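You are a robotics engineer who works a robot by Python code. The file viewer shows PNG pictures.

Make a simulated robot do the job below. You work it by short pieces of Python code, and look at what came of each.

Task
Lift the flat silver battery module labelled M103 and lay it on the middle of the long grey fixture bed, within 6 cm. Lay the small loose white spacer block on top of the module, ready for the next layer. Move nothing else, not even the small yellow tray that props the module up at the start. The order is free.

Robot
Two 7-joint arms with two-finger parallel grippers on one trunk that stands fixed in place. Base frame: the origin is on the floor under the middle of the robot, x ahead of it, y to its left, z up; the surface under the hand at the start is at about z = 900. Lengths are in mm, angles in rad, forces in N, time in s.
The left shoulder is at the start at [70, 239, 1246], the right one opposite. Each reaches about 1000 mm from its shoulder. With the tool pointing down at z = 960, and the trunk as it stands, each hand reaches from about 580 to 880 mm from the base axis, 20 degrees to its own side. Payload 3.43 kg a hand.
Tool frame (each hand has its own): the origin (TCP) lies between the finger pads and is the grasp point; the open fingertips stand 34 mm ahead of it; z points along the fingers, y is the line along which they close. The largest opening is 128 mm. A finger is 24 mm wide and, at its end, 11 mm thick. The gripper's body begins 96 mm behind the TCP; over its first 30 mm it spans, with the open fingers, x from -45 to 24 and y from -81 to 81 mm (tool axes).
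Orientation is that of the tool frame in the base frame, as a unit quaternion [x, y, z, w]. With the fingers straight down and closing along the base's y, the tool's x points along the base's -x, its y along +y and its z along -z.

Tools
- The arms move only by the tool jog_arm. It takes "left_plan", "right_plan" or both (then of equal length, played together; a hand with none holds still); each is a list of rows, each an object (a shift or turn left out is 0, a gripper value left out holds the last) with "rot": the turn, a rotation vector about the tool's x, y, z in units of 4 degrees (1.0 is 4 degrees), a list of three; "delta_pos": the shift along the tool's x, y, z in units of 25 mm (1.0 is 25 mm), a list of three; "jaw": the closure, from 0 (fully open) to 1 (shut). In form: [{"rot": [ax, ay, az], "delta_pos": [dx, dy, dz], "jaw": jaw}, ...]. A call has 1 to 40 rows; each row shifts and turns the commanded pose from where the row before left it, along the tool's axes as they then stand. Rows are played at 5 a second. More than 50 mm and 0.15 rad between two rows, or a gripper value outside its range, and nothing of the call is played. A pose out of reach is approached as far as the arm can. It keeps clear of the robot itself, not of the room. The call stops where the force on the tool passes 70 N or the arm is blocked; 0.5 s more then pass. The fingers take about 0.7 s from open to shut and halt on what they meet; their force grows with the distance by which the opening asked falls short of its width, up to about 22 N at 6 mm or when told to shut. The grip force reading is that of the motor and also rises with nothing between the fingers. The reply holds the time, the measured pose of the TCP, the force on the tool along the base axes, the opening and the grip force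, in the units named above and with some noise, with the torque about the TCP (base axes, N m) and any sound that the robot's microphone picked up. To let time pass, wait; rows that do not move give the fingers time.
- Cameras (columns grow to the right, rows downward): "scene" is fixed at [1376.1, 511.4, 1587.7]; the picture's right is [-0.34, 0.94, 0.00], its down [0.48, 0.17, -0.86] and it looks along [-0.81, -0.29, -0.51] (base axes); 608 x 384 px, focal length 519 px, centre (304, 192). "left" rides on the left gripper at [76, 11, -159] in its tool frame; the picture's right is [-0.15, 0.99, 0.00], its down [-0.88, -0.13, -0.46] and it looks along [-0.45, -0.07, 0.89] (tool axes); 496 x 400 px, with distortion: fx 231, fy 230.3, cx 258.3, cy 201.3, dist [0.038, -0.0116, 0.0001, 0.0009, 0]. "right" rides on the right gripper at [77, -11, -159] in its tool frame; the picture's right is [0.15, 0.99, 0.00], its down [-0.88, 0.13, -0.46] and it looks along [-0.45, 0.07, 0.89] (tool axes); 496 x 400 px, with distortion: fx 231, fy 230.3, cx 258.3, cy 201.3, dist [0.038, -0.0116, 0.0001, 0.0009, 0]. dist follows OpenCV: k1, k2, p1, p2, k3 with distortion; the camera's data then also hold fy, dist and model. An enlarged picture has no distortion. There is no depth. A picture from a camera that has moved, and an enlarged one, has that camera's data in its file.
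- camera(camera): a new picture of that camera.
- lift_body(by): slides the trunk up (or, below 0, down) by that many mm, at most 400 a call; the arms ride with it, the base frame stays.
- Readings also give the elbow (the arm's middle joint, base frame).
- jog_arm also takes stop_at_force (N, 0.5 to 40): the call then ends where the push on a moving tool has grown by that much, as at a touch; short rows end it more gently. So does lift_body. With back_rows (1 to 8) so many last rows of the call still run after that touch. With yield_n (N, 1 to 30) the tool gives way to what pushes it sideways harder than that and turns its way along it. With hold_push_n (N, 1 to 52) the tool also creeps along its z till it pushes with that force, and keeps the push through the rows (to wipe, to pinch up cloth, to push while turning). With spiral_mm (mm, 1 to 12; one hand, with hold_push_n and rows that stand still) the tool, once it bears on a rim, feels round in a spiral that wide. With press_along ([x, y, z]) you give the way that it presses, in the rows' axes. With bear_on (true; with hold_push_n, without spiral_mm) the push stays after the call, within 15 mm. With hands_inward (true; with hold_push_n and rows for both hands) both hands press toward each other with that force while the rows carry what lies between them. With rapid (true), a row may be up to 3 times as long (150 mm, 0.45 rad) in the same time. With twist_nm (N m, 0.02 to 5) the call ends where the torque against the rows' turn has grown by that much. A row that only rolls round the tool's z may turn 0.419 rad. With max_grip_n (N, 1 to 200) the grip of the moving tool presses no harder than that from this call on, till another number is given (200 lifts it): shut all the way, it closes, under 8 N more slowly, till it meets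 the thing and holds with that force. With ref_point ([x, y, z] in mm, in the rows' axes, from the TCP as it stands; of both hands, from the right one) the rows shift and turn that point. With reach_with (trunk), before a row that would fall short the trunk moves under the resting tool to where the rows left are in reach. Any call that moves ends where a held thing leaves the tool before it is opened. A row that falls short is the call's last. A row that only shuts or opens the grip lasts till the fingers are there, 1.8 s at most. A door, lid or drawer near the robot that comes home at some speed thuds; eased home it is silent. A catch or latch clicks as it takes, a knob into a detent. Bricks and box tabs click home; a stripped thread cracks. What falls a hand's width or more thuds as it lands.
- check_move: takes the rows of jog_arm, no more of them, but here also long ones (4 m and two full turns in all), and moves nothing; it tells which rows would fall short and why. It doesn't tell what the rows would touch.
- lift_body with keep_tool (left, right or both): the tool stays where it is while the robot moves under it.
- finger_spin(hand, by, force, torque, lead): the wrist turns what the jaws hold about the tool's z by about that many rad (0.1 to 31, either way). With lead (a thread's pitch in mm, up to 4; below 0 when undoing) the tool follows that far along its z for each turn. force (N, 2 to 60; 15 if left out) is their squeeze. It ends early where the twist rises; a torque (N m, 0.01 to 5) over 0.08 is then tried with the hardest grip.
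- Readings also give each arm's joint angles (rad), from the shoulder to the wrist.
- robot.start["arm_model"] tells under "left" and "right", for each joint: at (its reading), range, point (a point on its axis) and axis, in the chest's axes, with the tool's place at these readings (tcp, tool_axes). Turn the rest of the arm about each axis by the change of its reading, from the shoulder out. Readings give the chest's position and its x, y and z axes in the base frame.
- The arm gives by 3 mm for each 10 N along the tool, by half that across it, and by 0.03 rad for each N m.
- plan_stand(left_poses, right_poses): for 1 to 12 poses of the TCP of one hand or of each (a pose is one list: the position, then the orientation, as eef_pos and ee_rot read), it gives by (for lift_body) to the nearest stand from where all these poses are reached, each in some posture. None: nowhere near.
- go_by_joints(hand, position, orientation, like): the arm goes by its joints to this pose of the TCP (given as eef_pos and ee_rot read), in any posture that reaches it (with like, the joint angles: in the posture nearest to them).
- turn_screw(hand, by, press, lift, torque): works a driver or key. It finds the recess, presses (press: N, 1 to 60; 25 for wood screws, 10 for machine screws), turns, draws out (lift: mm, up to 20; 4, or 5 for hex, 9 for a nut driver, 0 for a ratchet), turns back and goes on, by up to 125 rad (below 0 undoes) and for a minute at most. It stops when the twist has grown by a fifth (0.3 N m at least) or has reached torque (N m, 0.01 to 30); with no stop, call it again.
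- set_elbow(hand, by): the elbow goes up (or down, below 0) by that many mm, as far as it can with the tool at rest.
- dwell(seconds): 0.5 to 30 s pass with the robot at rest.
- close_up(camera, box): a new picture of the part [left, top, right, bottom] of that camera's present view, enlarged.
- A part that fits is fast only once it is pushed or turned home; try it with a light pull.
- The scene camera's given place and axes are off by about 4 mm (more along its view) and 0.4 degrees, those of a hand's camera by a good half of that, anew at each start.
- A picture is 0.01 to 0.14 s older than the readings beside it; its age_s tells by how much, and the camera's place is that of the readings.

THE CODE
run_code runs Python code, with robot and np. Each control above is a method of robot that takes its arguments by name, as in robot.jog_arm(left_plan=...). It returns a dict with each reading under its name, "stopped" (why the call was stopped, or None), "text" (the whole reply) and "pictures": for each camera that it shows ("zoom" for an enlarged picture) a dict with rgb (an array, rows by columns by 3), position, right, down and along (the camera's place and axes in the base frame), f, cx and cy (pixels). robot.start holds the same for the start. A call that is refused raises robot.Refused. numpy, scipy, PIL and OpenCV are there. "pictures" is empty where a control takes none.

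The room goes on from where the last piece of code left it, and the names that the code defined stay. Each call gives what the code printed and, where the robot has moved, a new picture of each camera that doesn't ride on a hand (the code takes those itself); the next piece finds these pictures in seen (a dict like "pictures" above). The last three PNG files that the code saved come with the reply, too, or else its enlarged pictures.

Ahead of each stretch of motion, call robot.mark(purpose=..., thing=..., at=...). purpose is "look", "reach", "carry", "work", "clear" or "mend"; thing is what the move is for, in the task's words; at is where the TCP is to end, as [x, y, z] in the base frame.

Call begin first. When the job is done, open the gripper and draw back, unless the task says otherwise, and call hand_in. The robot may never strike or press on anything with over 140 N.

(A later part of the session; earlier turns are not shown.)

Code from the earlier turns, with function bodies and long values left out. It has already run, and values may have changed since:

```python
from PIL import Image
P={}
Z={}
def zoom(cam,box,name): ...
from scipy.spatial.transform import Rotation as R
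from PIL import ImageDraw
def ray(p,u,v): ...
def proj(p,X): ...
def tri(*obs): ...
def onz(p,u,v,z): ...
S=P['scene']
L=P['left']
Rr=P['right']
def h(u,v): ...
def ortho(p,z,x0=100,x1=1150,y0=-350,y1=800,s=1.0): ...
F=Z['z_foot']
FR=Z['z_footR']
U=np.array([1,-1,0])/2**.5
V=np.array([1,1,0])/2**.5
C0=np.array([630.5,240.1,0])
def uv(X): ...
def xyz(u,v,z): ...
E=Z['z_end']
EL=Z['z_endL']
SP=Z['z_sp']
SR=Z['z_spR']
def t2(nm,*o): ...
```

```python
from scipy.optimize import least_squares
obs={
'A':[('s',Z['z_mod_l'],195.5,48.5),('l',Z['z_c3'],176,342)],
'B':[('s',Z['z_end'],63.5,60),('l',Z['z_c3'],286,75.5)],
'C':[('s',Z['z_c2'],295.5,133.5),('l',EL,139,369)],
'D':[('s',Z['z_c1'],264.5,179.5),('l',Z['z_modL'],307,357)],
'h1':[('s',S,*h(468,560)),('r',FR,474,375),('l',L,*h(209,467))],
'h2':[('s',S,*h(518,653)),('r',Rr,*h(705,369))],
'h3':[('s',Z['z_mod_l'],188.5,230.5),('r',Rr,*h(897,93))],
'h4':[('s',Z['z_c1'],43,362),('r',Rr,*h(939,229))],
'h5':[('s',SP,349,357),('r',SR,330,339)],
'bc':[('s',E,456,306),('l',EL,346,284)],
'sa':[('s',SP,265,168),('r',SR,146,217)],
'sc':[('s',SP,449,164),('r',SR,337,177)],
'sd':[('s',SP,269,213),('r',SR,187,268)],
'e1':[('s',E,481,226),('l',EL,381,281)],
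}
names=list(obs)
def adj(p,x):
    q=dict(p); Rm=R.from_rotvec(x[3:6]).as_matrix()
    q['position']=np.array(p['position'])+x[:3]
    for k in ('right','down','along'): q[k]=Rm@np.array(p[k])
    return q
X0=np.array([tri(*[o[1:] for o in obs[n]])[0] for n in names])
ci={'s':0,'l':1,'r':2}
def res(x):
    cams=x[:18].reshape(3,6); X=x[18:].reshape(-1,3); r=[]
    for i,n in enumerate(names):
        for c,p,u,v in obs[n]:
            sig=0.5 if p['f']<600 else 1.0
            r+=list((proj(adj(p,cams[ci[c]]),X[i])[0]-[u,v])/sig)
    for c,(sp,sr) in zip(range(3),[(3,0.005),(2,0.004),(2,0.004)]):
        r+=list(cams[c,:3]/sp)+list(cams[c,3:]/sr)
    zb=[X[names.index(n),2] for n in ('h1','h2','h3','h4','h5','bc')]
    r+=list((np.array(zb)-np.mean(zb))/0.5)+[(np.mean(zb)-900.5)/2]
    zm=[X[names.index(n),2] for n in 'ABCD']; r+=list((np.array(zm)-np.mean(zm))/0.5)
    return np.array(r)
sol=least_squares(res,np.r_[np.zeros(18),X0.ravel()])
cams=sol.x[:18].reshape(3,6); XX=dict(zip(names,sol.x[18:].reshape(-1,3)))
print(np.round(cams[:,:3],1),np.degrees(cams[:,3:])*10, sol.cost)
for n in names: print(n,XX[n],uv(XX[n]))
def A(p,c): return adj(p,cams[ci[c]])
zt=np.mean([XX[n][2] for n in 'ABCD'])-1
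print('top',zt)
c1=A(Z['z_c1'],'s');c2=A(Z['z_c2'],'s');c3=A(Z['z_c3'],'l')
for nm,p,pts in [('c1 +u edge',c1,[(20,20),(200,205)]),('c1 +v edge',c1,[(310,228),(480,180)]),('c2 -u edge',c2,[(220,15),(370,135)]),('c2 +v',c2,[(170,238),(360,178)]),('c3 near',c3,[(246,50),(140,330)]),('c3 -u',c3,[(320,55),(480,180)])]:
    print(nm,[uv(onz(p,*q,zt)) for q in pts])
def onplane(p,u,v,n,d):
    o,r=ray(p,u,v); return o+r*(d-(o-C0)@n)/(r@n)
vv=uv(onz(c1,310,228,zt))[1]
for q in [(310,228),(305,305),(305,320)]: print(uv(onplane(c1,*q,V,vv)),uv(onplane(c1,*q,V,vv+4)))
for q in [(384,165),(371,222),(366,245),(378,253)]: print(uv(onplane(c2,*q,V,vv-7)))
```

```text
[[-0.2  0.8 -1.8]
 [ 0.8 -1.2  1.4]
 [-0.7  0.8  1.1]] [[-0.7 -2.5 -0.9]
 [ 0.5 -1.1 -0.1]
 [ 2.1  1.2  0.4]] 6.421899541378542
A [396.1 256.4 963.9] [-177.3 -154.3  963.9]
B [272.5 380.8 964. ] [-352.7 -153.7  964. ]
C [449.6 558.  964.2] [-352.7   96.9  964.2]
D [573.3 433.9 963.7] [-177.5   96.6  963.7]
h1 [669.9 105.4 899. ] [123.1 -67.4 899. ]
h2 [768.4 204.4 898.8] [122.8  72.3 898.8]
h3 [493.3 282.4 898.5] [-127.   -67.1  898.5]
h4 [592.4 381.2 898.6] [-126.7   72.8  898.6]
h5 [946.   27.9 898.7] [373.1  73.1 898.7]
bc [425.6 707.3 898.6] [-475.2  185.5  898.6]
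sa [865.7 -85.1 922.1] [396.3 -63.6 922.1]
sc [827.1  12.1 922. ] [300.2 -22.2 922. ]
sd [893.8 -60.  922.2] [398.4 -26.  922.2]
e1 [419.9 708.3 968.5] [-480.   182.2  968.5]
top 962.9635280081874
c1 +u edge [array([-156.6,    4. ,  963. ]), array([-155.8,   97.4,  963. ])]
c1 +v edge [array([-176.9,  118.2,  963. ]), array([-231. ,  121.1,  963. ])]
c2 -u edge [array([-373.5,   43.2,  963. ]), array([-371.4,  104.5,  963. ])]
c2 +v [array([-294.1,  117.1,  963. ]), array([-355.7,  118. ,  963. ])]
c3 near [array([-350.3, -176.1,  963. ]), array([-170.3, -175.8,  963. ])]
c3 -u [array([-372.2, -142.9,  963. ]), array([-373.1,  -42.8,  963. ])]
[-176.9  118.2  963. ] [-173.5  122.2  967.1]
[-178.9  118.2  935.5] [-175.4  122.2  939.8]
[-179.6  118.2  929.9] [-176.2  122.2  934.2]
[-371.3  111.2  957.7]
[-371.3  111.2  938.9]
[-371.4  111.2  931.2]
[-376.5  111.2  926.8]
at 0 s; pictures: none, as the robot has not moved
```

```python
for q in [(175,240),(163,275),(201,172),(188,208),(212,145)]: print(q,uv(onz(c3,*q,953)))
AM=robot.start['arm_model']
state=dict(robot.start)
def chest(st): return np.array(st['chest position'],float),np.array(st['chest axes'],float).T
def fk(side,q,st=None,dz=0):
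    m=AM[side]; cp,cR=chest(st or state); cp=cp+[0,0,dz]
    T=np.eye(4); pts=[]; axs=[]
    for i in range(7):
        p=np.array(m['point'][i]); a=np.array(m['axis'][i]); a=a/np.linalg.norm(a)
        pts.append(cp+cR@(T[:3,:3]@p+T[:3,3])); axs.append(cR@T[:3,:3]@a)
        Rm=R.from_rotvec(a*(q[i]-m['at'][i])).as_matrix(); Ti=np.eye(4); Ti[:3,:3]=Rm; Ti[:3,3]=p-Rm@p; T=T@Ti
    tcp=cp+cR@(T[:3,:3]@np.array(m['tcp'])+T[:3,3]); Rt=cR@T[:3,:3]@np.array(m['tool_axes']).T
    return tcp,R.from_matrix(Rt),np.array(pts),np.array(axs)
for s in ('left','right'):
    t,r,pts,_=fk(s,state[s+'_joint angles']); print(s,t,state[s+'_eef_pos'],np.round(r.as_quat(),3).tolist(),pts[3],state[s+'_elbow'])
def pose(st,s): return np.array(st[s+'_eef_pos'],float),R.from_quat(st[s+'_ee_rot'])
def rows_from(p0,r0,way,jaw=None):
    rows=[]
    for i,(p,r) in enumerate(way):
        row={'delta_pos':(r0.inv().apply(p-p0)/25).tolist(),'rot':((r0.inv()*r).as_rotvec()/np.radians(4)).tolist()}
        if jaw is not None: row['jaw']=float(jaw[i] if hasattr(jaw,'__len__') else jaw)
        rows.append(row); p0,r0=p,r
    return rows
ZU=np.array([0,0,1.])
MC=xyz(-264.7,-28.6,0); HW,HL=108.5,147.5
def corner_pose(sg,c,zt_,b=45,gap=0,tilt=np.radians(8),flip=False):
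    # sg=+1: corner (+u,-v), right hand; sg=-1: the opposite corner, left hand
    a=(128**2-b**2)**.5; pdir=sg*V; qdir=-sg*U
    cor=c-pdir*HL-qdir*HW
    n=(b*pdir+a*qdir)/128
    mid=cor+pdir*a/2+qdir*b/2-gap*(pdir+qdir)+ZU*zt_   # between the two pad corners that touch
    z=-ZU*np.cos(tilt)+n*np.sin(tilt); xin=n*np.cos(tilt)+ZU*np.sin(tilt)
    tcp=mid-34*z-12*xin
    x=xin*sg*(-1 if flip else 1); y=np.cross(z,x)
    return tcp,R.from_matrix(np.stack([x,y,z],1))
DC=xyz(-15,2,0); print(MC,DC)
for s,sg in (('left',-1),('right',1)):
    print(s,corner_pose(sg,MC,945)[0],corner_pose(sg,DC,915)[0],np.round(corner_pose(sg,MC,945)[1].as_quat(),3).tolist())
plans={}
for s,sg in (('left',-1),('right',1)):
    way=[corner_pose(sg,MC,1060,gap=10),corner_pose(sg,MC,945,gap=8),corner_pose(sg,MC,945,gap=-5),corner_pose(sg,MC,970,gap=-5),corner_pose(sg,DC,970,gap=-5),corner_pose(sg,DC,915,gap=-5),corner_pose(sg,DC,915,gap=10)]
    plans[s+'_plan']=rows_from(*pose(state,s),way)
r=robot.check_move(**plans); print(r['text'])
```

```text
(175, 240) [-231.4 -180.3  953. ]
(163, 275) [-207.1 -179.7  953. ]
(201, 172) [-276.7 -180.3  953. ]
(188, 208) [-253.5 -179.9  953. ]
(212, 145) [-294. -180.  953.]
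left [ 445.3  549.4 1255.5] [449.1, 551.0, 1253.3] [-0.001, 1.0, 0.001, 0.001] [ 116.8  617.3 1444.7] [116.9, 616.3, 1448.9]
right [ 668.   -31.3 1234.2] [672.3, -28.5, 1232.2] [-0.001, 1.0, 0.0, 0.001] [ 472.9 -294.3 1384.9] [472.8, -294.8, 1388.1]
[423.1 407.    0. ] [621.3 252.1   0. ]
left [417.4 544.9 977. ] [615.6 390.  947. ] [0.54, 0.839, -0.038, 0.059]
right [428.9 269.2 977. ] [627.1 114.2 947. ] [0.54, 0.839, 0.038, -0.059]
every row is in reach
at 0 s; pictures: scene
```

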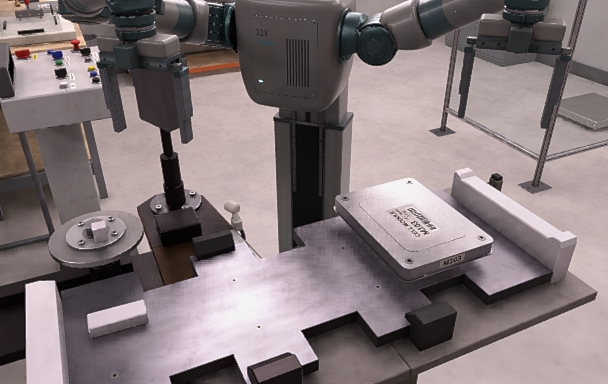

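```python
def ik(side,q0,p,r,st=None,dz=0,it=60):
    q=np.array(q0,float); lo,hi=np.array(AM[side]['range']).T
    for _ in range(it):
        t,rt,pts,axs=fk(side,q,st,dz)
        e=np.r_[(p-t)/300,(r*rt.inv()).as_rotvec()]
        if np.linalg.norm(e)<1e-5: break
        J=np.vstack([np.cross(axs,t-pts).T/300,axs.T])
        dq=J.T@np.linalg.solve(J@J.T+1e-4*np.eye(6),e)
        q=np.clip(q+dq*min(1,0.2/np.abs(dq).max()),lo,hi)
    return q,np.linalg.norm(e)
from scipy.spatial.transform import Slerp
def lerp(a,b,s): return a[0]+(b[0]-a[0])*s, a[1]*R.from_rotvec((a[1].inv()*b[1]).as_rotvec()*s)
BB={'left':50,'right':38}; SG={'left':-1,'right':1}
def cp(s,c,z,gap=0): return corner_pose(SG[s],c,z,b=BB[s],gap=gap,tilt=np.radians(6))
for s in ('right','left'):
    q=state[s+'_joint angles']; keys=[pose(state,s),cp(s,MC,1060,12),cp(s,MC,945),cp(s,DC,970),cp(s,DC,915)]
    for a,b in zip(keys,keys[1:]):
        for f in np.linspace(0,1,21)[1:]:
            p,r=lerp(a,b,f); q,e=ik(s,q,p,r)
            if round(f*20)%5==0:
                t,rt,pts,axs=fk(s,q); print(s,p,'elbow',pts[3],'wrist',pts[5],np.round(q,2).tolist(),round(e,3))
zoom('scene',[390,285,475,360],'z_w1')
zoom('left',[215,175,285,240],'z_w1L');
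```

```text
right [ 612.4   41.6 1197.3] elbow [ 479.2 -265.4 1374.7] wrist [ 617.9   37.5 1433.2] [1.87, 0.14, -1.52, 1.34, -1.27, 1.71, -1.63] 0.0
right [ 552.4  111.7 1162.4] elbow [ 481.9 -224.9 1367.6] wrist [ 561.6  102.4 1398. ] [1.86, 0.04, -1.55, 1.46, -1.25, 1.6, -1.17] 0.0
right [ 492.5  181.9 1127.5] elbow [ 478.4 -170.8 1360.7] wrist [ 503.7  166.4 1362.7] [1.85, -0.08, -1.59, 1.51, -1.25, 1.48, -0.74] 0.0
right [ 432.5  252.  1092.6] elbow [ 464.5 -106.5 1352.4] wrist [ 444.1  230.1 1327.3] [1.84, -0.24, -1.63, 1.51, -1.27, 1.37, -0.34] 0.0
right [ 432.5  256.2 1063.8] elbow [ 466.7 -101.  1336. ] wrist [ 444.1  234.4 1298.5] [1.8, -0.25, -1.66, 1.51, -1.3, 1.34, -0.33] 0.0
right [ 432.5  260.5 1035.1] elbow [ 468.1  -95.1 1319.1] wrist [ 444.1  238.6 1269.8] [1.76, -0.27, -1.7, 1.5, -1.34, 1.3, -0.32] 0.0
right [ 432.5  264.7 1006.3] elbow [ 468.6  -88.9 1301.8] wrist [ 444.1  242.9 1241. ] [1.72, -0.28, -1.74, 1.49, -1.37, 1.27, -0.32] 0.0
right [432.5 269.  977.6] elbow [ 468.2  -82.5 1284. ] wrist [ 444.1  247.1 1212.3] [1.68, -0.3, -1.78, 1.47, -1.4, 1.24, -0.32] 0.0
right [482.1 230.2 983.8] elbow [ 481.7 -122.9 1285.7] wrist [ 493.7  208.4 1218.5] [1.68, -0.2, -1.78, 1.46, -1.39, 1.26, -0.43] 0.0
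right [531.6 191.5 990.1] elbow [ 490.2 -158.8 1285.8] wrist [ 543.2  169.6 1224.8] [1.68, -0.11, -1.78, 1.42, -1.37, 1.29, -0.56] 0.0
right [581.2 152.8 996.3] elbow [ 495.  -188.4 1284.7] wrist [ 592.8  130.9 1231. ] [1.68, -0.04, -1.77, 1.35, -1.35, 1.32, -0.7] 0.0
right [ 630.7  114.  1002.6] elbow [ 497.2 -210.  1282.4] wrist [ 642.3   92.2 1237.3] [1.67, 0.01, -1.76, 1.25, -1.33, 1.35, -0.85] 0.0
right [630.7 114.  988.8] elbow [ 497.8 -209.4 1274.3] wrist [ 642.3   92.2 1223.5] [1.65, 0.0, -1.77, 1.25, -1.35, 1.34, -0.85] 0.0
right [630.7 114.  975.1] elbow [ 498.2 -208.5 1266.3] wrist [ 642.3   92.2 1209.8] [1.63, 0.0, -1.79, 1.24, -1.36, 1.32, -0.85] 0.0
right [630.7 114.  961.3] elbow [ 498.4 -207.6 1258.1] wrist [ 642.3   92.2 1196. ] [1.62, -0.0, -1.8, 1.24, -1.37, 1.3, -0.85] 0.0
right [630.7 114.  947.6] elbow [ 498.5 -206.4 1249.8] wrist [ 642.3   92.2 1182.3] [1.6, -0.0, -1.81, 1.23, -1.38, 1.29, -0.85] 0.0
left [ 442.   553.3 1213.1] elbow [ 112.4  637.4 1401.8] wrist [ 437.6  557.6 1449. ] [-0.07, 1.93, 0.28, 1.82, 1.98, -1.65, 0.04] 0.0
left [ 435.   555.5 1172.9] elbow [ 105.4  653.9 1353. ] wrist [ 427.1  565.5 1408.6] [-0.04, 1.81, 0.26, 1.88, 1.89, -1.66, -0.23] 0.0
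left [ 427.9  557.8 1132.7] elbow [ 100.9  665.1 1295.1] wrist [ 418.4  574.1 1368. ] [0.02, 1.67, 0.23, 1.92, 1.8, -1.71, -0.5] 0.0
left [ 420.9  560.1 1092.6] elbow [ 103.4  666.7 1216.2] wrist [ 411.6  582.9 1327.3] [0.06, 1.48, 0.26, 1.94, 1.68, -1.83, -0.8] 0.0
left [ 420.9  555.8 1063.8] elbow [ 103.   664.1 1189.9] wrist [ 411.6  578.7 1298.5] [0.03, 1.42, 0.27, 1.97, 1.62, -1.83, -0.79] 0.0
left [ 420.9  551.6 1035.1] elbow [ 100.8  660.9 1168.5] wrist [ 411.6  574.4 1269.8] [-0.01, 1.37, 0.27, 1.98, 1.56, -1.81, -0.79] 0.0
left [ 420.9  547.3 1006.3] elbow [  97.8  657.4 1150.2] wrist [ 411.6  570.2 1241. ] [-0.04, 1.33, 0.25, 2.0, 1.51, -1.78, -0.8] 0.0
left [420.9 543.1 977.6] elbow [  94.5  653.5 1133.9] wrist [ 411.6  565.9 1212.3] [-0.07, 1.29, 0.23, 2.0, 1.46, -1.75, -0.8] 0.0
left [470.4 504.4 983.8] elbow [ 159.3  638.7 1114.7] wrist [ 461.2  527.2 1218.5] [0.39, 1.21, -0.18, 1.96, 1.41, -1.83, -0.71] 0.0
left [520.  465.6 990.1] elbow [ 226.3  605.7 1084.5] wrist [ 510.7  488.5 1224.8] [0.63, 1.05, -0.33, 1.89, 1.33, -1.95, -0.67] 0.0
left [569.5 426.9 996.3] elbow [ 285.4  569.6 1074.7] wrist [ 560.3  449.8 1231. ] [0.79, 0.91, -0.43, 1.79, 1.25, -2.01, -0.64] 0.0
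left [ 619.1  388.2 1002.6] elbow [ 336.   534.6 1082.1] wrist [ 609.8  411.  1237.3] [0.93, 0.8, -0.55, 1.67, 1.2, -2.01, -0.63] 0.0
left [619.1 388.2 988.8] elbow [ 331.9  534.9 1076.1] wrist [ 609.8  411.  1223.5] [0.91, 0.8, -0.55, 1.67, 1.19, -1.98, -0.64] 0.0
left [619.1 388.2 975.1] elbow [ 327.9  535.  1070.2] wrist [ 609.8  411.  1209.8] [0.88, 0.8, -0.56, 1.66, 1.18, -1.96, -0.65] 0.0
left [619.1 388.2 961.3] elbow [ 324.   534.9 1064.5] wrist [ 609.8  411.  1196. ] [0.86, 0.8, -0.56, 1.66, 1.16, -1.93, -0.66] 0.0
left [619.1 388.2 947.6] elbow [ 320.2  534.6 1058.9] wrist [ 609.8  411.  1182.3] [0.84, 0.8, -0.57, 1.65, 1.15, -1.91, -0.67] 0.0
z_w1 {'position': array([1376.1,  511.4, 1587.7]), 'right': array([-0.3,  0.9,  0. ]), 'down': array([ 0.5,  0.2, -0.9]), 'along': array([-0.8, -0.3, -0.5]), 'f': 2658.6, 'cx': -353.9, 'cy': -476.2, 'age_s': 0.028, 'rgb': (384, 608, 3)}
z_w1L {'position': array([ 372.9,  563. , 1411.8]), 'right': array([ 0.1,  1. , -0. ]), 'down': array([ 0.9, -0.1,  0.5]), 'along': array([ 0.5, -0.1, -0.9]), 'f': 1397.1, 'cx': 298.0, 'cy': 159.4, 'age_s': 0.035, 'rgb': (394, 496, 3)}
at 0 s; pictures: z_w1.png, z_w1L.png
```

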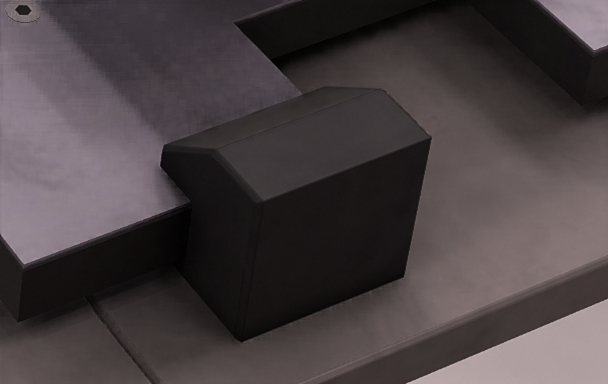

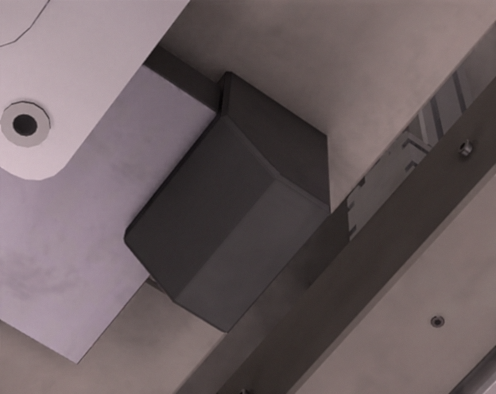

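```python
w=A(Z['z_w1'],'s');wl=A(Z['z_w1L'],'l')
t2('ridge',(w,216,151),(wl,173,299));t2('ridge2',(w,330,86),(wl,277,177));t2('inner',(w,163,150),(wl,124,237));t2('outer',(w,261,203),(wl,227,332))
t2('nw1',(A(F,'s'),297,237),(A(FR,'r'),322,264));t2('nw2',(A(F,'s'),425,207),(A(FR,'r'),432,185));t2('nw3',(A(F,'s'),312,316),(A(FR,'r'),353,311));t2('nw4',(A(F,'s'),444,280),(A(FR,'r'),454,230))
POST=np.array([415,-192.])
def clear(pts,top=1290,rad=65):
    best=1e9
    for a,b in ((pts[1],pts[2]),(pts[2],pts[3]),(pts[3],pts[5])):
        for f in np.linspace(0,1,20):
            X=a+(b-a)*f; dr=max(0,np.linalg.norm(X[:2]-POST)-rad); dz_=max(0,X[2]-top)
            best=min(best,np.hypot(dr,dz_))
    return best-55
def family(s,q0,p,r,dz):
    out=[]; q,e=ik(s,q0,p,r,dz=dz,it=200)
    for sgn in (1,-1):
        qq=q.copy(); prev=None
        for k in range(14):
            t,rt,pts,axs=fk(s,qq,dz=dz); J=np.vstack([np.cross(axs,t-pts).T/300,axs.T]); n=np.linalg.svd(J)[2][-1]
            n=n*(np.sign(n@prev) if prev is not None else sgn); prev=n
            qq,e=ik(s,qq+0.2*n,p,r,dz=dz)
            if e<1e-3: out.append((qq.copy(),fk(s,qq,dz=dz)[2]))
    return sorted(out,key=lambda o:o[1][3][1])
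for dz in (0,100):
    for qq,pts in family('right',[1.6,0,-1.81,1.23,-1.38,1.29,-0.85],*cp('right',DC,915),dz)[::2]:
        print(dz,pts[3],np.round(qq,2).tolist(),round(clear(pts)),round(clear(pts,1240)))
```

```text
ridge [676.  465.7 929.1] uv [-127.3  191.7  929.1] [0.2 0.2]
ridge2 [627.7 507.2 926. ] uv [-190.8  186.9  926. ] [8.8 8.8]
inner [657.1 446.3 905.9] uv [-127.   164.6  905.9] [0.1 0.1]
outer [695.3 484.4 929. ] uv [-126.9  218.6  929. ] [0.2 0.2]
nw1 [610.2 -20.  931.2] uv [ 169.6 -198.3  931.2] [1.1 1.1]
nw2 [556.3  40.1 931.9] uv [  88.9 -193.9  931.9] [0.9 0.9]
nw3 [639.8   6.3 899.6] uv [ 171.9 -158.8  899.6] [1.4 1.4]
nw4 [578.9  64.9 898.6] uv [  87.5 -160.4  898.6] [1.8 1.8]
0 [ 496.2 -212.5 1197.5] [1.46, 0.01, -1.57, 1.23, -1.6, 1.47, -0.84] -55 -55
0 [ 492.2 -210.7 1171. ] [1.39, 0.01, -1.44, 1.23, -1.71, 1.56, -0.85] -55 -55
0 [ 496.8 -198.5 1275.6] [1.67, -0.02, -1.93, 1.23, -1.27, 1.2, -0.88] -55 -28
0 [ 493.4 -188.1 1299.1] [1.73, -0.05, -2.04, 1.23, -1.15, 1.12, -0.91] -55 -11
0 [ 488.4 -175.4 1320.5] [1.79, -0.09, -2.15, 1.23, -1.03, 1.04, -0.96] -47 3
0 [ 482.  -160.9 1339.3] [1.84, -0.13, -2.26, 1.23, -0.9, 0.98, -1.01] -33 16
0 [ 474.7 -145.2 1355.4] [1.89, -0.17, -2.36, 1.23, -0.76, 0.92, -1.08] -21 28
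0 [ 439.7 -143.5 1048.8] [1.03, -0.17, -0.77, 1.23, -2.39, 2.01, -1.08] -55 -55
0 [ 439.7 -143.5 1048.8] [1.03, -0.17, -0.77, 1.23, -2.39, 2.01, -1.08] -55 -55
0 [ 439.7 -143.5 1048.8] [1.03, -0.17, -0.77, 1.23, -2.39, 2.01, -1.08] -55 -55
0 [ 458.1 -111.9 1379.2] [1.97, -0.26, -2.54, 1.23, -0.48, 0.83, -1.24] 1 48
0 [ 455.6 -107.1 1381.8] [1.98, -0.27, -2.57, 1.23, -0.44, 0.82, -1.26] 4 50
0 [ 455.6 -107.1 1381.8] [1.98, -0.27, -2.57, 1.23, -0.44, 0.82, -1.26] 4 50
0 [ 455.6 -107.1 1381.8] [1.98, -0.27, -2.57, 1.23, -0.44, 0.82, -1.26] 4 50
100 [ 484.8 -201.5 1240. ] [1.33, -0.01, -1.63, 1.14, -1.69, 1.35, -0.9] -55 -51
100 [ 490.  -198.5 1264.2] [1.39, -0.02, -1.76, 1.14, -1.58, 1.27, -0.89] -55 -29
100 [ 459.6 -192.2 1170.6] [1.12, -0.04, -1.26, 1.14, -2.03, 1.6, -0.97] -55 -55
100 [ 448.6 -183.2 1150.3] [1.06, -0.06, -1.14, 1.14, -2.14, 1.67, -1.01] -55 -55
100 [ 436.6 -171.6 1132.1] [1.0, -0.09, -1.02, 1.14, -2.26, 1.74, -1.06] -55 -55
100 [ 424.2 -157.8 1116.5] [0.95, -0.13, -0.9, 1.14, -2.38, 1.8, -1.12] -55 -55
100 [ 411.4 -142.1 1103.6] [0.9, -0.17, -0.79, 1.14, -2.51, 1.85, -1.18] -55 -55
100 [ 398.6 -124.9 1093.6] [0.85, -0.22, -0.68, 1.14, -2.64, 1.89, -1.25] -51 -51
100 [ 475.4 -107.  1398.7] [1.77, -0.27, -2.57, 1.14, -0.61, 0.76, -1.19] 42 91
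100 [ 475.4 -107.  1398.7] [1.77, -0.27, -2.57, 1.14, -0.61, 0.76, -1.19] 42 91
100 [ 475.4 -107.  1398.7] [1.77, -0.27, -2.57, 1.14, -0.61, 0.76, -1.19] 42 91
100 [ 475.4 -107.  1398.7] [1.77, -0.27, -2.57, 1.14, -0.61, 0.76, -1.19] 42 91
100 [ 386.  -106.7 1086.6] [0.82, -0.27, -0.57, 1.14, -2.77, 1.93, -1.33] -30 -30
100 [ 377.5  -93.6 1083.4] [0.79, -0.31, -0.5, 1.14, -2.86, 1.95, -1.38] -15 -15
at 0 s; pictures: none, as the robot has not moved
```

```python
def show(r):
    global state
    state=dict(r); print(r['text'])
robot.mark(purpose='reach',thing='battery module M103',at=cp('right',MC,945)[0].round().tolist())
r=robot.lift_body(by=150,keep_tool='both'); show(r)
```

```text
t: 2.6
left_eef_pos: [449.5, 551.8, 1252.1]
left_ee_rot: [-0.001, 1.0, -0.001, -0.002]
left_contact_force: [0.3, 0.0, -0.6]
left_moment: [-0.03, 0.02, -0.01]
left_finger_gap: 128.0
left_grip_force: 0.0
left_joint angles: [-0.159, 1.868, 0.162, 1.929, 1.845, -1.463, 0.393]
left_elbow: [120.5, 646.9, 1518.5]
right_eef_pos: [671.8, -29.0, 1230.7]
right_ee_rot: [0.0, 1.0, -0.001, -0.001]
right_contact_force: [-0.2, 0.4, -0.1]
right_moment: [0.0, 0.03, -0.02]
right_finger_gap: 128.1
right_grip_force: 0.0
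right_joint angles: [1.71, 0.26, -1.592, 1.367, -1.443, 1.614, -2.035]
right_elbow: [487.0, -317.6, 1451.7]
trunk travel left (down, up): [-876.0, 64.0]
chest position: [5.3, 2.6, 1393.9]
chest axes: [[1.0, 0.0, -0.0037], [0.0, 1.0, -0.0019], [0.0037, 0.0019, 1.0]]
at 3 s; pictures: scene
```

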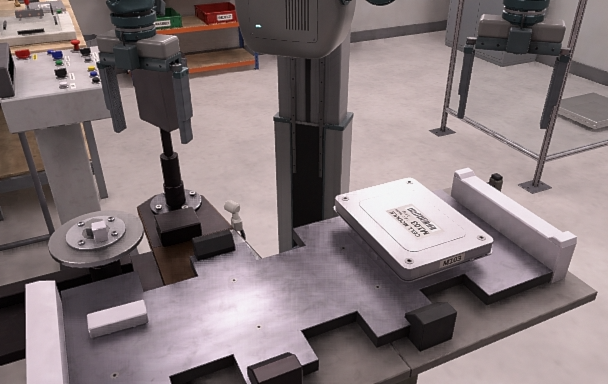

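```python
def ease(n):
    t=np.arange(1,n+1)/n; return t*t*(3-2*t)
def bez(ps,s):
    ps=[np.array(p,float) for p in ps]
    while len(ps)>1: ps=[a+(b-a)*s for a,b in zip(ps,ps[1:])]
    return ps[0]
def curve(a,b,n,mids=()):
    ss=np.linspace(0,1,200); pts=np.array([bez([a[0],*mids,b[0]],s) for s in ss]); d=np.r_[0,np.cumsum(np.linalg.norm(np.diff(pts,axis=0),axis=1))]
    return [(bez([a[0],*mids,b[0]],np.interp(f*d[-1],d,ss)),lerp(a,b,f)[1]) for f in ease(n)]
def lim(rows): return round(max(np.linalg.norm(r['delta_pos']) for r in rows)*25,1), round(max(np.linalg.norm(r['rot']) for r in rows)*np.radians(4),3)
plans={}; CMD={}
for s in ('left','right'):
    a=pose(state,s); b=cp(s,MC,1005,9); CMD[s]=b
    plans[s+'_plan']=rows_from(*a,curve(a,b,15,[b[0]+[0,0,130]+(a[0]-b[0])*[.15,.15,0]]),jaw=0); print(lim(plans[s+'_plan']))
c=robot.check_move(**plans); print(c['text'])
if 'every row is in reach' in c['text']:
    show(robot.jog_arm(**plans)); print(CMD['left'][0],CMD['right'][0])
    for s in ('left','right'):
        P[s+'1']=robot.camera(camera=s)['pictures'][s]
        im=Image.fromarray(P[s+'1']['rgb']); im.resize((992,800),Image.LANCZOS).save(s+'1.png')
```

```text
(np.float64(21.7), np.float64(0.119))
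(np.float64(43.3), np.float64(0.109))
every row is in reach
t: 7.1
left_eef_pos: [420.9, 554.8, 1038.8]
left_ee_rot: [0.558, 0.828, -0.029, 0.044]
left_contact_force: [0.1, 0.7, -0.3]
left_moment: [0.02, -0.01, 0.05]
left_finger_gap: 128.0
left_grip_force: 0.2
left_joint angles: [-0.002, 1.571, -0.335, 1.951, 1.515, -1.183, -0.812]
left_elbow: [101.3, 666.8, 1386.1]
right_eef_pos: [431.4, 254.6, 1039.8]
right_ee_rot: [0.515, 0.856, 0.029, -0.045]
right_contact_force: [-0.3, -0.3, -0.1]
right_moment: [0.02, 0.01, 0.02]
right_finger_gap: 128.1
right_grip_force: 0.0
right_joint angles: [1.452, -0.25, -1.775, 1.503, -1.651, 1.285, -0.291]
right_elbow: [474.2, -102.8, 1338.6]
left joints allow a turn about the tool's z of: [2.094, -3.84]
right joints allow a turn about the tool's z of: [3.316, -2.618]
trunk travel left (down, up): [-876.0, 64.0]
chest position: [4.5, 5.1, 1394.2]
chest axes: [[1.0, 0.0, -0.0031], [0.0, 1.0, -0.003], [0.0031, 0.003, 1.0]]
[ 420.9  555.8 1037.6] [ 432.5  256.2 1037.6]
at 7 s; pictures: scene, left1.png, right1.png
```

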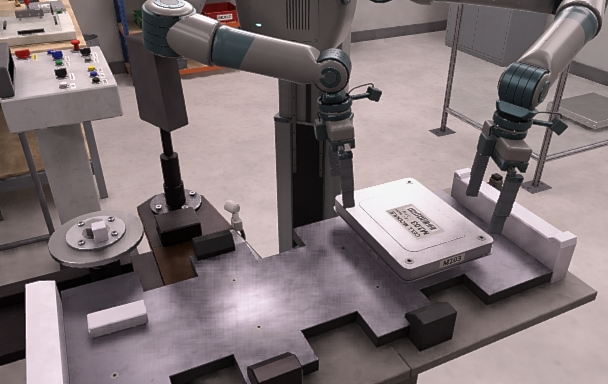

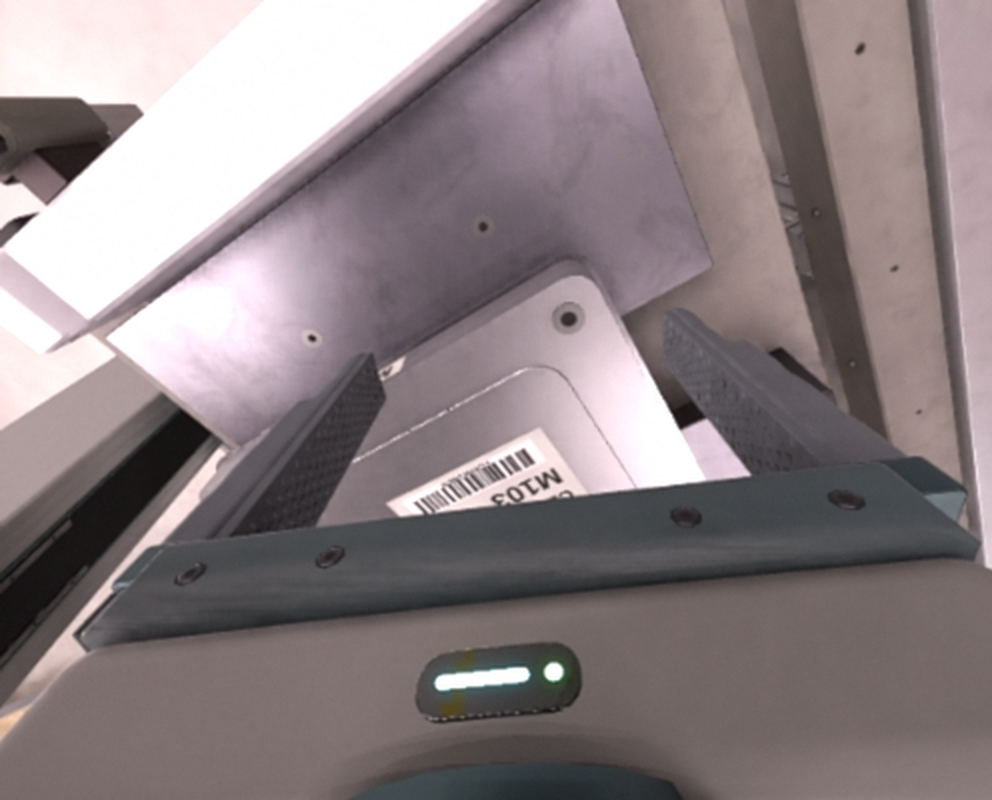

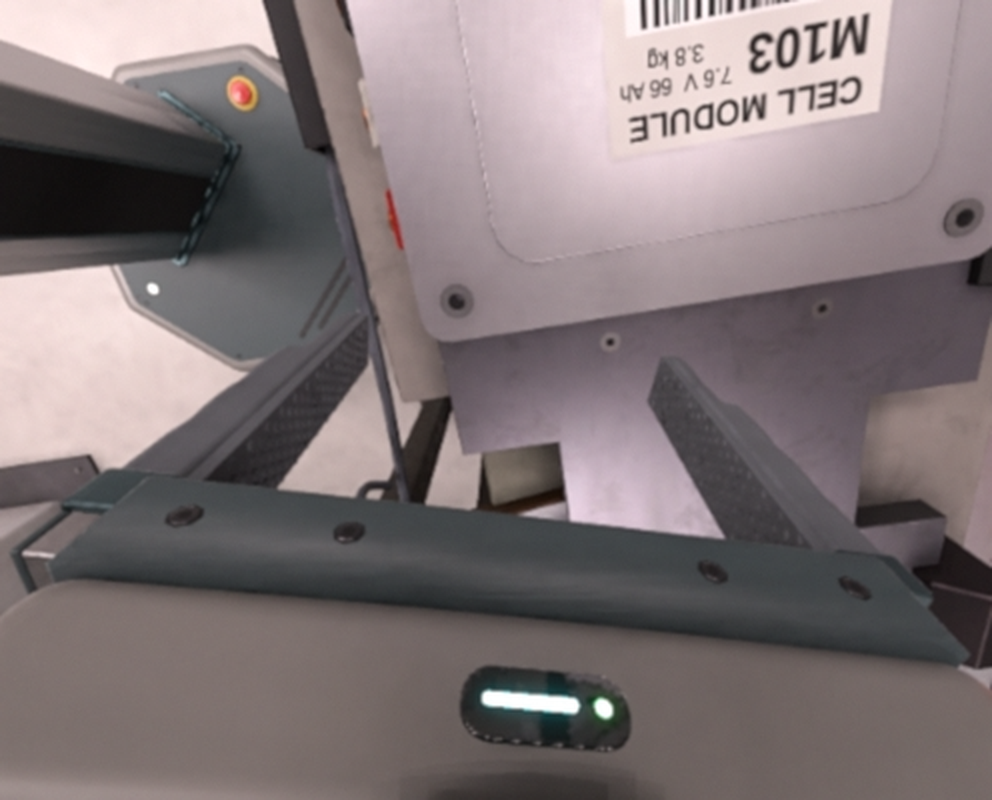

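```python
zoom('scene',[105,0,235,140],'z_box2')
zoom('right',[150,30,330,200],'z_R1')
zoom('left',[170,100,370,250],'z_L1');
```

```text
z_box2 {'position': array([1376.1,  511.4, 1587.7]), 'right': array([-0.3,  0.9,  0. ]), 'down': array([ 0.5,  0.2, -0.9]), 'along': array([-0.8, -0.3, -0.5]), 'f': 1424.2, 'cx': 671.5, 'cy': 526.6, 'age_s': 0.043, 'rgb': (384, 608, 3)}
z_R1 {'position': array([ 393.4,  301.4, 1206.2]), 'right': array([0.8, 0.6, 0. ]), 'down': array([ 0.5, -0.8,  0.4]), 'along': array([ 0.2, -0.3, -0.9]), 'f': 543.3, 'cx': 290.5, 'cy': 397.2, 'age_s': 0.048, 'rgb': (394, 496, 3)}
z_L1 {'position': array([ 396. ,  644.9, 1190.8]), 'right': array([1. , 0.2, 0. ]), 'down': array([ 0.2, -0.8,  0.5]), 'along': array([ 0.1, -0.5, -0.8]), 'f': 577.5, 'cx': 219.5, 'cy': 262.3, 'age_s': 0.05, 'rgb': (394, 496, 3)}
at 7 s; pictures: z_box2.png, z_R1.png, z_L1.png
```

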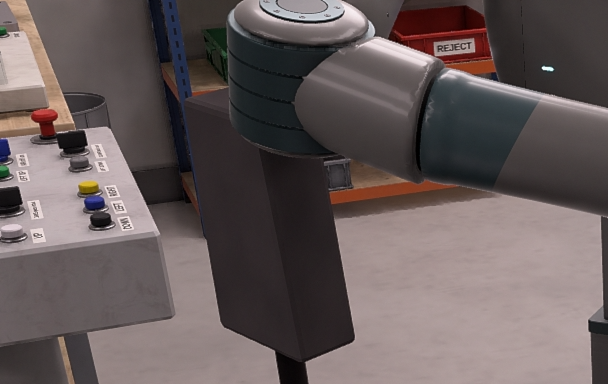

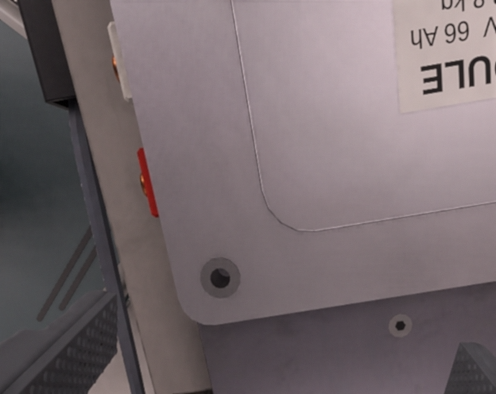

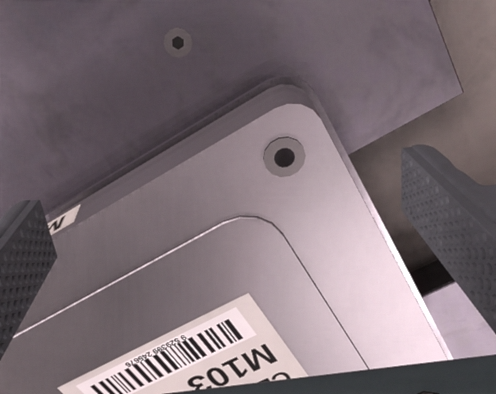

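```python
B2=A(Z['z_box2'],'s')
for zf in (860,868,876):
    c=onz(A(F,'s'),237,118,zf)
    o,d=ray(B2,288,333); t=((c[:2]-o[:2])@d[:2])/(d[:2]@d[:2]); zb=(o+t*d)[2]
    cs=[onz(B2,*q,zb) for q in [(222,326),(305,362),(354,340)]]
    o,d=ray(B2,186,96); t=((cs[0][:2]-o[:2])@d[:2])/(d[:2]@d[:2])
    print(zf,c,cs,'top',o+t*d)
# hand cameras: carry the mount corrections along with the hands
def AH(p,side,st):
    x=cams[ci[side[0]]]; r0=pose(robot.start,side)[1]; r1=pose(st,side)[1]; d=r1*r0.inv()
    return adj(p,np.r_[d.apply(x[:3]),d.apply(x[3:])])
for f,nm in ((lambda p,s:p,'raw'),(lambda p,s:AH(p,s,state),'adj')):
    R1=f(Z['z_R1'],'right');L1=f(Z['z_L1'],'left');Rf=f(P['right1'],'right')
    print(nm)
    t2('A',(R1,220,277.5),(A(Z['z_mod_l'],'s'),195.5,48.5),(c3,176,342))
    t2('C',(L1,284,157),(c2,295.5,133.5),(A(EL,'l'),139,369))
    t2('D',(Rf,*h(964,217)),(c1,264.5,179.5))
    t2('h3',(R1,400,325),(A(Z['z_mod_l'],'s'),188.5,230.5))
    t2('h7',(L1,177.5,42),(A(EL,'l'),157,269))
    for z in (964,):
        print('R edges',[uv(onz(R1,*q,z)) for q in [(220,277.5),(230,323),(490,282),(172,280),(135,110)]])
        print('L edges',[uv(onz(L1,*q,z)) for q in [(284,157),(260,113),(85,220),(330,135),(440,345)]])
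    print('terminal',[uv(onz(R1,*q,955)) for q in [(152,216),(138,151)]])
```

```text
860 [ 408.6 -197.   860. ] [array([ 413.3, -258.7, 1092.5]), array([ 455. , -147.8, 1092.5]), array([ 401.2, -133. , 1092.5])] top [ 411.1 -255.9 1292.4]
868 [ 419.2 -189.2  868. ] [array([ 424. , -250.2, 1098. ]), array([ 465.1, -140.5, 1098. ]), array([ 412. , -125.9, 1098. ])] top [ 421.7 -247.4 1295.6]
876 [ 429.9 -181.4  876. ] [array([ 434.6, -241.7, 1103.4]), array([ 475.3, -133.3, 1103.4]), array([ 422.7, -118.7, 1103.4])] top [ 432.3 -238.9 1298.8]
raw
A [395.  255.8 963.2] uv [-177.6 -155.4  963.2] [1.1 0.3 1.1]
C [449.1 558.7 963.2] uv [-353.6   97.   963.2] [1.5 1.  1. ]
D [571.3 433.4 962. ] uv [-178.5   94.8  962. ] [0.2 0.2]
h3 [493.4 282.1 898.2] uv [-126.7  -67.2  898.2] [0.3 0.3]
h7 [396.6 579.4 891.6] uv [-405.3   74.5  891.6] [0.8 0.8]
R edges [array([-178.2, -156.3,  964. ]), array([-157.5, -155.9,  964. ]), array([-157.7,  -38.3,  964. ]), array([-180.4, -177.3,  964. ]), array([-247.5, -176.4,  964. ])]
L edges [array([-355.4,   97.7,  964. ]), array([-377.2,   98.4,  964. ]), array([-375.7,    8.4,  964. ]), array([-354. ,  118.4,  964. ]), array([-220.4,  118. ,  964. ])]
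terminal [array([-207.6, -181.5,  955. ]), array([-233.8, -181. ,  955. ])]
adj
A [395.6 256.5 963.6] uv [-177.7 -154.5  963.6] [0.8 0.4 0.6]
C [449.1 558.1 963.7] uv [-353.2   96.6  963.7] [0.8 0.2 0.8]
D [572.7 434.4 963.6] uv [-178.3   96.5  963.6] [0.8 0.8]
h3 [494.8 283.4 899.4] uv [-126.6  -65.4  899.4] [0.5 0.5]
h7 [396.2 579.1 899. ] uv [-405.4   74.1  899. ] [0.9 0.9]
R edges [array([-178.6, -154.5,  964. ]), array([-157.8, -154. ,  964. ]), array([-157.9,  -35.8,  964. ]), array([-180.8, -175.6,  964. ]), array([-248.2, -174.7,  964. ])]
L edges [array([-354. ,   96.2,  964. ]), array([-376. ,   96.9,  964. ]), array([-374.5,    6.2,  964. ]), array([-352.6,  117. ,  964. ]), array([-217.7,  116.7,  964. ])]
terminal [array([-208.2, -179.7,  955. ]), array([-234.4, -179.2,  955. ])]
at 7 s; pictures: none, as the robot has not moved
```

```python
zoom('scene',[110,0,260,100],'z_elb')
pz=A(Z['z_elb'],'s')
t,rt,pts,axs=fk('right',state['right_joint angles']); print(t,pts,np.round(axs[3],2).tolist())
el=np.array(state['right_elbow']); ax=axs[3]
im=Image.fromarray(pz['rgb']).resize((1216,768),Image.LANCZOS); im=Image.fromarray((255*(np.array(im)/255)**0.6).astype(np.uint8)); d=ImageDraw.Draw(im)
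def line(Xs,col): d.line([tuple(q*2) for q in proj(pz,Xs)],fill=col)
e1=np.cross(ax,[1,0,0]);e1/=np.linalg.norm(e1);e2=np.cross(ax,e1)
for hh in (-45,0,45):
    line([el+ax*hh+55*(np.cos(a)*e1+np.sin(a)*e2) for a in np.linspace(0,2*np.pi,40)],(0,255,0))
BX=np.array([[422,-252],[463,-142],[409,-127],[368,-237]],float)
for z in (1097,1295): line([[*b,z] for b in list(BX)+[BX[0]]],(255,255,0))
for b in BX: line([[*b,1097],[*b,1295]],(255,255,0))
im.save('ov.png')
```

```text
z_elb {'position': array([1376.1,  511.4, 1587.7]), 'right': array([-0.3,  0.9,  0. ]), 'down': array([ 0.5,  0.2, -0.9]), 'along': array([-0.8, -0.3, -0.5]), 'f': 1993.9, 'cx': 761.0, 'cy': 737.3, 'age_s': 0.043, 'rgb': (384, 608, 3)}
[ 428.1  253.2 1041.1] [[  69.9 -160.5 1394.8]
 [  69.9 -236.7 1394.9]
 [ 193.6 -204.9 1380.1]
 [ 473.4  -99.7 1340.1]
 [ 484.    10.  1317.3]
 [ 438.5  230.4 1275.7]
 [ 436.   235.8 1221. ]] [0.07, 0.2, 0.98]
at 7 s; pictures: z_elb.png, ov.png
```

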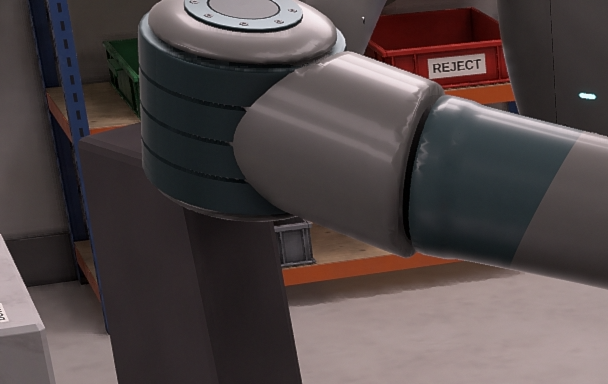

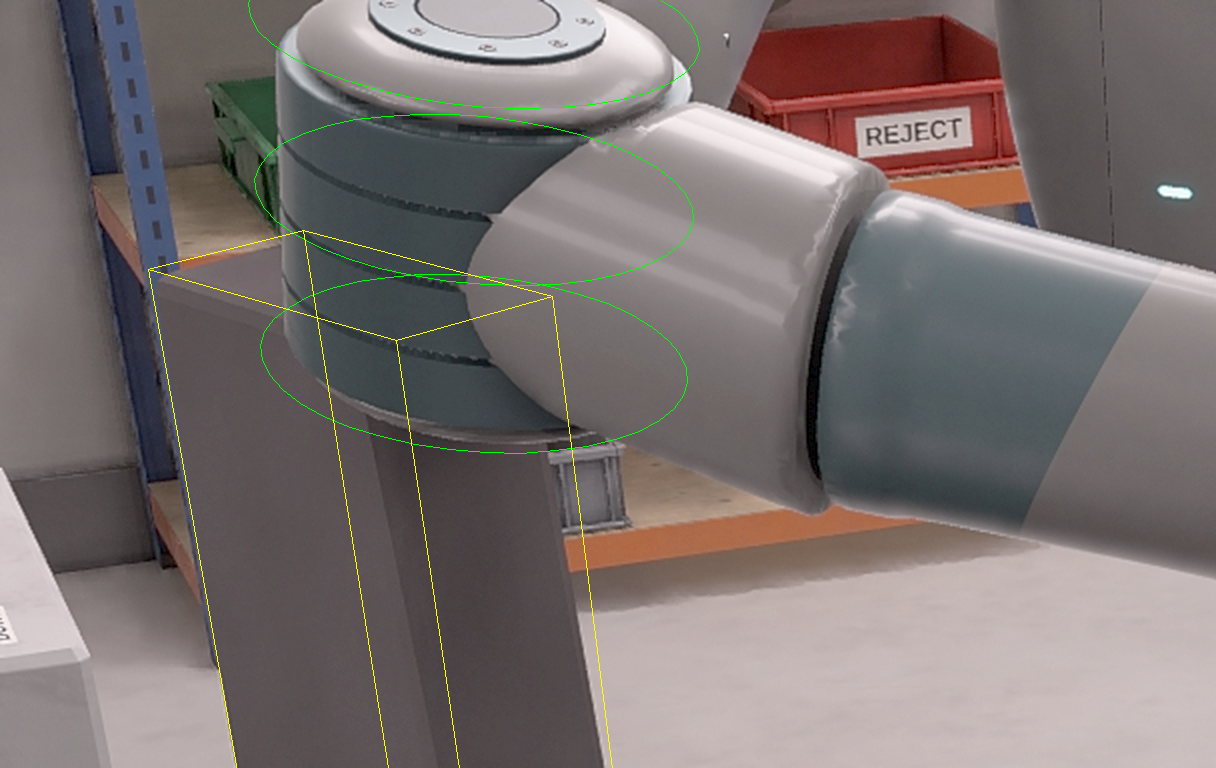

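```python
from matplotlib.path import Path as _P
```

```text
Traceback (most recent call last):
  File "code18", line 2, in <module>
    from matplotlib.path import Path as _P
ModuleNotFoundError: No module named 'matplotlib'
at 7 s; pictures: none, as the robot has not moved
```

```python
bc=BX.mean(0); be1=(BX[1]-BX[0]); bl1=np.linalg.norm(be1)/2; be1/=2*bl1; be2=np.array([-be1[1],be1[0]]); bl2=30
def dbox(X):
    X=np.atleast_2d(X); d=X[:,:2]-bc
    return np.sqrt(np.maximum(0,np.abs(d@be1)-bl1)**2+np.maximum(0,np.abs(d@be2)-bl2)**2+np.maximum(0,X[:,2]-1295)**2)
def clr(side,q,dz=0):
    t,rt,pts,axs=fk(side,q,dz=dz); ax=axs[3]; e1=np.cross(ax,axs[2]);e1/=np.linalg.norm(e1);e2=np.cross(ax,e1)
    ring=np.array([pts[3]+ax*hh+rr*(np.cos(a)*e1+np.sin(a)*e2) for hh,rr in ((-52,35),(-42,52),(0,52),(42,52),(52,35)) for a in np.linspace(0,6.28,24)])
    f=np.linspace(0,1,25)[:,None]
    up=pts[2]+f*axs[2]*np.sign(axs[2]@(pts[3]-pts[2]))*290; fo=pts[4]+(f*1.3-.3)*(pts[5]-pts[4])
    return round(min(dbox(ring).min(),dbox(up).min()-50,dbox(fo).min()-48))
q=np.array([1.71, 0.26, -1.592, 1.367, -1.443, 1.614, -2.035]); a=(np.array([671.8,-29,1230.7]),R.from_quat([0,1,0,0])); b=CMD['right']
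for p_,r_ in curve(a,b,15,[b[0]+[0,0,130]+(a[0]-b[0])*[.15,.15,0]]):
    q,e=ik('right',q,p_,r_)
print('min-norm would give',fk('right',q)[2][3],np.round(q,2).tolist(),'now',clr('right',state['right_joint angles']))
for dz in (0,55):
  fam=family('right',state['right_joint angles'],*CMD['right'],dz)
  for q0,pts in sorted(fam,key=lambda o:o[1][3][2]):
    if pts[3][2]<1370 or q0[2]<-2.56: continue
    q=q0; out=[]; keys=[CMD['right'],cp('right',MC,945),cp('right',DC,970),cp('right',DC,915)]
    for a,b in zip(keys,keys[1:]):
        cs=[]
        for f in np.linspace(0,1,9)[1:]:
            q,e=ik('right',q,*lerp(a,b,f),dz=dz); cs.append(clr('right',q,dz))
        out.append(min(cs))
    print(dz,pts[3],np.round(q0,2).tolist(),out,fk('right',q,dz=dz)[2][3],np.round(q,2).tolist())
```

```text
min-norm would give [ 472.   -96.1 1338.8] [1.45, -0.26, -1.78, 1.47, -1.64, 1.28, -0.31] now 2
0 [ 472.3  -88.1 1370.4] [1.53, -0.28, -1.87, 1.47, -1.54, 1.18, -0.31] [3, 0, -19] [ 486.7 -181.2 1306.4] [1.39, -0.06, -1.91, 1.07, -1.49, 1.13, -0.93]
0 [ 468.7  -77.  1402. ] [1.62, -0.31, -1.97, 1.47, -1.44, 1.07, -0.32] [32, 12, -1] [ 489.  -173.8 1324.2] [1.44, -0.08, -2.01, 1.07, -1.38, 1.06, -0.94]
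0 [ 461.5  -63.7 1431.2] [1.7, -0.35, -2.06, 1.47, -1.33, 0.96, -0.34] [60, 28, 0] [ 490.  -165.2 1340.3] [1.48, -0.1, -2.11, 1.07, -1.28, 1.0, -0.96]
0 [ 451.2  -48.7 1457.2] [1.78, -0.39, -2.14, 1.47, -1.22, 0.86, -0.38] [60, 28, 0] [ 490.  -165.1 1340.5] [1.48, -0.1, -2.11, 1.07, -1.28, 1.0, -0.96]
55 [ 466.2  -82.  1389.8] [1.45, -0.3, -1.94, 1.41, -1.6, 1.12, -0.33] [26, 10, -1] [ 474.7 -164.3 1325.6] [1.3, -0.1, -1.95, 0.94, -1.5, 1.07, -1.0]
55 [ 464.4  -69.3 1419.8] [1.53, -0.33, -2.04, 1.41, -1.5, 1.01, -0.33] [53, 29, 0] [ 477.7 -157.5 1340.2] [1.34, -0.12, -2.05, 0.94, -1.39, 1.02, -1.01]
55 [ 459.   -54.5 1447.5] [1.61, -0.37, -2.13, 1.41, -1.38, 0.91, -0.34] [65, 35, 0] [ 478.6 -154.2 1346.3] [1.36, -0.13, -2.09, 0.94, -1.35, 0.99, -1.01]
at 7 s; pictures: none, as the robot has not moved
```

```python
MC=xyz(-266.3,-29.2,0); HW,HL=108.6,146.5
def dbox(X):
    X=np.atleast_2d(X); d=X[:,:2]-bc
    e=np.stack([np.abs(d@be1)-bl1,np.abs(d@be2)-bl2,X[:,2]-1293],1)
    return np.linalg.norm(np.maximum(e,0),axis=1)+np.minimum(e.max(1),0)
def swivel(s,q0,p,r,dz,q2min=-0.38,q3min=-2.53):
    q,e=ik(s,q0,p,r,dz=dz,it=200)
    for k in range(100):
        t,rt,pts,axs=fk(s,q,dz=dz); J=np.vstack([np.cross(axs,t-pts).T/300,axs.T]); n=np.linalg.svd(J)[2][-1]; n*=-np.sign(n[2])
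        qn,e=ik(s,q+0.03*n,p,r,dz=dz)
        if qn[1]<q2min or qn[2]<q3min: break
        q=qn
    return q
def runp(s,q,keys,dz,n=8):
    out=[]
    for a,b in zip(keys,keys[1:]):
        cs=[]
        for f in np.linspace(0,1,n+1)[1:]:
            q,e=ik(s,q,*lerp(a,b,f),dz=dz); cs.append(clr(s,q,dz))
        out.append(min(cs))
    return q,out
for dz in (0,60):
  for du,dv in ((-18,2),(-30,4)):
    D=xyz(du,dv,0)
    q=swivel('right',state['right_joint angles'],*CMD['right'],dz)
    q,o1=runp('right',q,[CMD['right'],cp('right',MC,945)],dz)
    q2,o2=runp('right',q,[cp('right',MC,945),cp('right',MC,965),cp('right',D,965),cp('right',D,915)],dz)
    qs=swivel('right',q,*cp('right',MC,945),dz)
    q3,o3=runp('right',qs,[cp('right',MC,945),cp('right',MC,965),cp('right',D,965),cp('right',D,915)],dz)
    q4,_=runp('right',q,[cp('right',MC,945),cp('right',MC,965),cp('right',D,965)],dz); e0=fk('right',q4,dz=dz)[2][3]; q4=swivel('right',q4,*cp('right',D,965),dz); e1=fk('right',q4,dz=dz)[2][3]
    q4,o4=runp('right',q4,[cp('right',D,965),cp('right',D,915)],dz)
    print(dz,du,o1,o2,fk('right',q2,dz=dz)[2][3],'| again at grasp',o3,'| again over bed',e0,e1,o4)
```

```text
0 -18 [60] [61, 25, -6] [ 489.6 -163.9 1338.8] | again at grasp [61, 25, -6] | again over bed [ 494.5 -174.3 1375.3] [ 477.7 -111.  1445.2] [52]
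0 -30 [60] [61, 25, -4] [ 488.4 -157.1 1339.2] | again at grasp [61, 25, -4] | again over bed [ 493.5 -167.4 1375.7] [ 475.3 -104.  1445.9] [55]
60 -18 [65] [66, 33, -6] [ 476.5 -151.6 1345.4] | again at grasp [66, 32, -6] | again over bed [ 487.6 -165.8 1383.5] [ 480.4 -110.  1448.2] [52]
60 -30 [65] [66, 32, -2] [ 475.2 -145.3 1345.5] | again at grasp [66, 32, -2] | again over bed [ 486.5 -159.2 1383.7] [ 478.2 -103.1 1448.9] [55]
at 7 s; pictures: none, as the robot has not moved
```

```python
show(robot.set_elbow(hand='right',by=70))
print('clearance',clr('right',state['right_joint angles']))
q,o=runp('right',state['right_joint angles'],[CMD['right'],cp('right',MC,945,6)],0); print(o,fk('right',q)[2][3])
zoom('scene',[110,0,260,100],'z_elb2');
```

```text
t: 8.1
left_eef_pos: [419.5, 556.1, 1039.1]
left_ee_rot: [0.558, 0.828, -0.029, 0.044]
left_contact_force: [0.0, -0.6, 0.7]
left_moment: [0.0, -0.03, -0.02]
left_finger_gap: 128.0
left_grip_force: 0.1
left_joint angles: [-0.009, 1.517, -0.344, 1.93, 1.464, -1.189, -0.817]
left_elbow: [102.4, 668.3, 1388.3]
right_eef_pos: [432.3, 253.7, 1039.1]
right_ee_rot: [0.515, 0.856, 0.029, -0.044]
right_contact_force: [-0.9, 0.4, -0.4]
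right_moment: [0.01, 0.0, -0.02]
right_finger_gap: 128.1
right_grip_force: 0.0
right_joint angles: [1.566, -0.302, -1.967, 1.478, -1.511, 1.072, -0.297]
right_elbow: [470.2, -83.3, 1403.7]
trunk travel left (down, up): [-876.0, 64.0]
chest position: [4.3, 4.2, 1417.9]
chest axes: [[1.0, 0.0, -0.0028], [0.0, 1.0, -0.0032], [0.0028, 0.0032, 1.0]]
clearance 68
[35] [ 458.4  -65.1 1357.5]
z_elb2 {'position': array([1376.1,  511.4, 1587.7]), 'right': array([-0.3,  0.9,  0. ]), 'down': array([ 0.5,  0.2, -0.9]), 'along': array([-0.8, -0.3, -0.5]), 'f': 1993.9, 'cx': 761.0, 'cy': 737.3, 'age_s': 0.045, 'rgb': (384, 608, 3)}
at 8 s; pictures: scene, z_elb2.png
```

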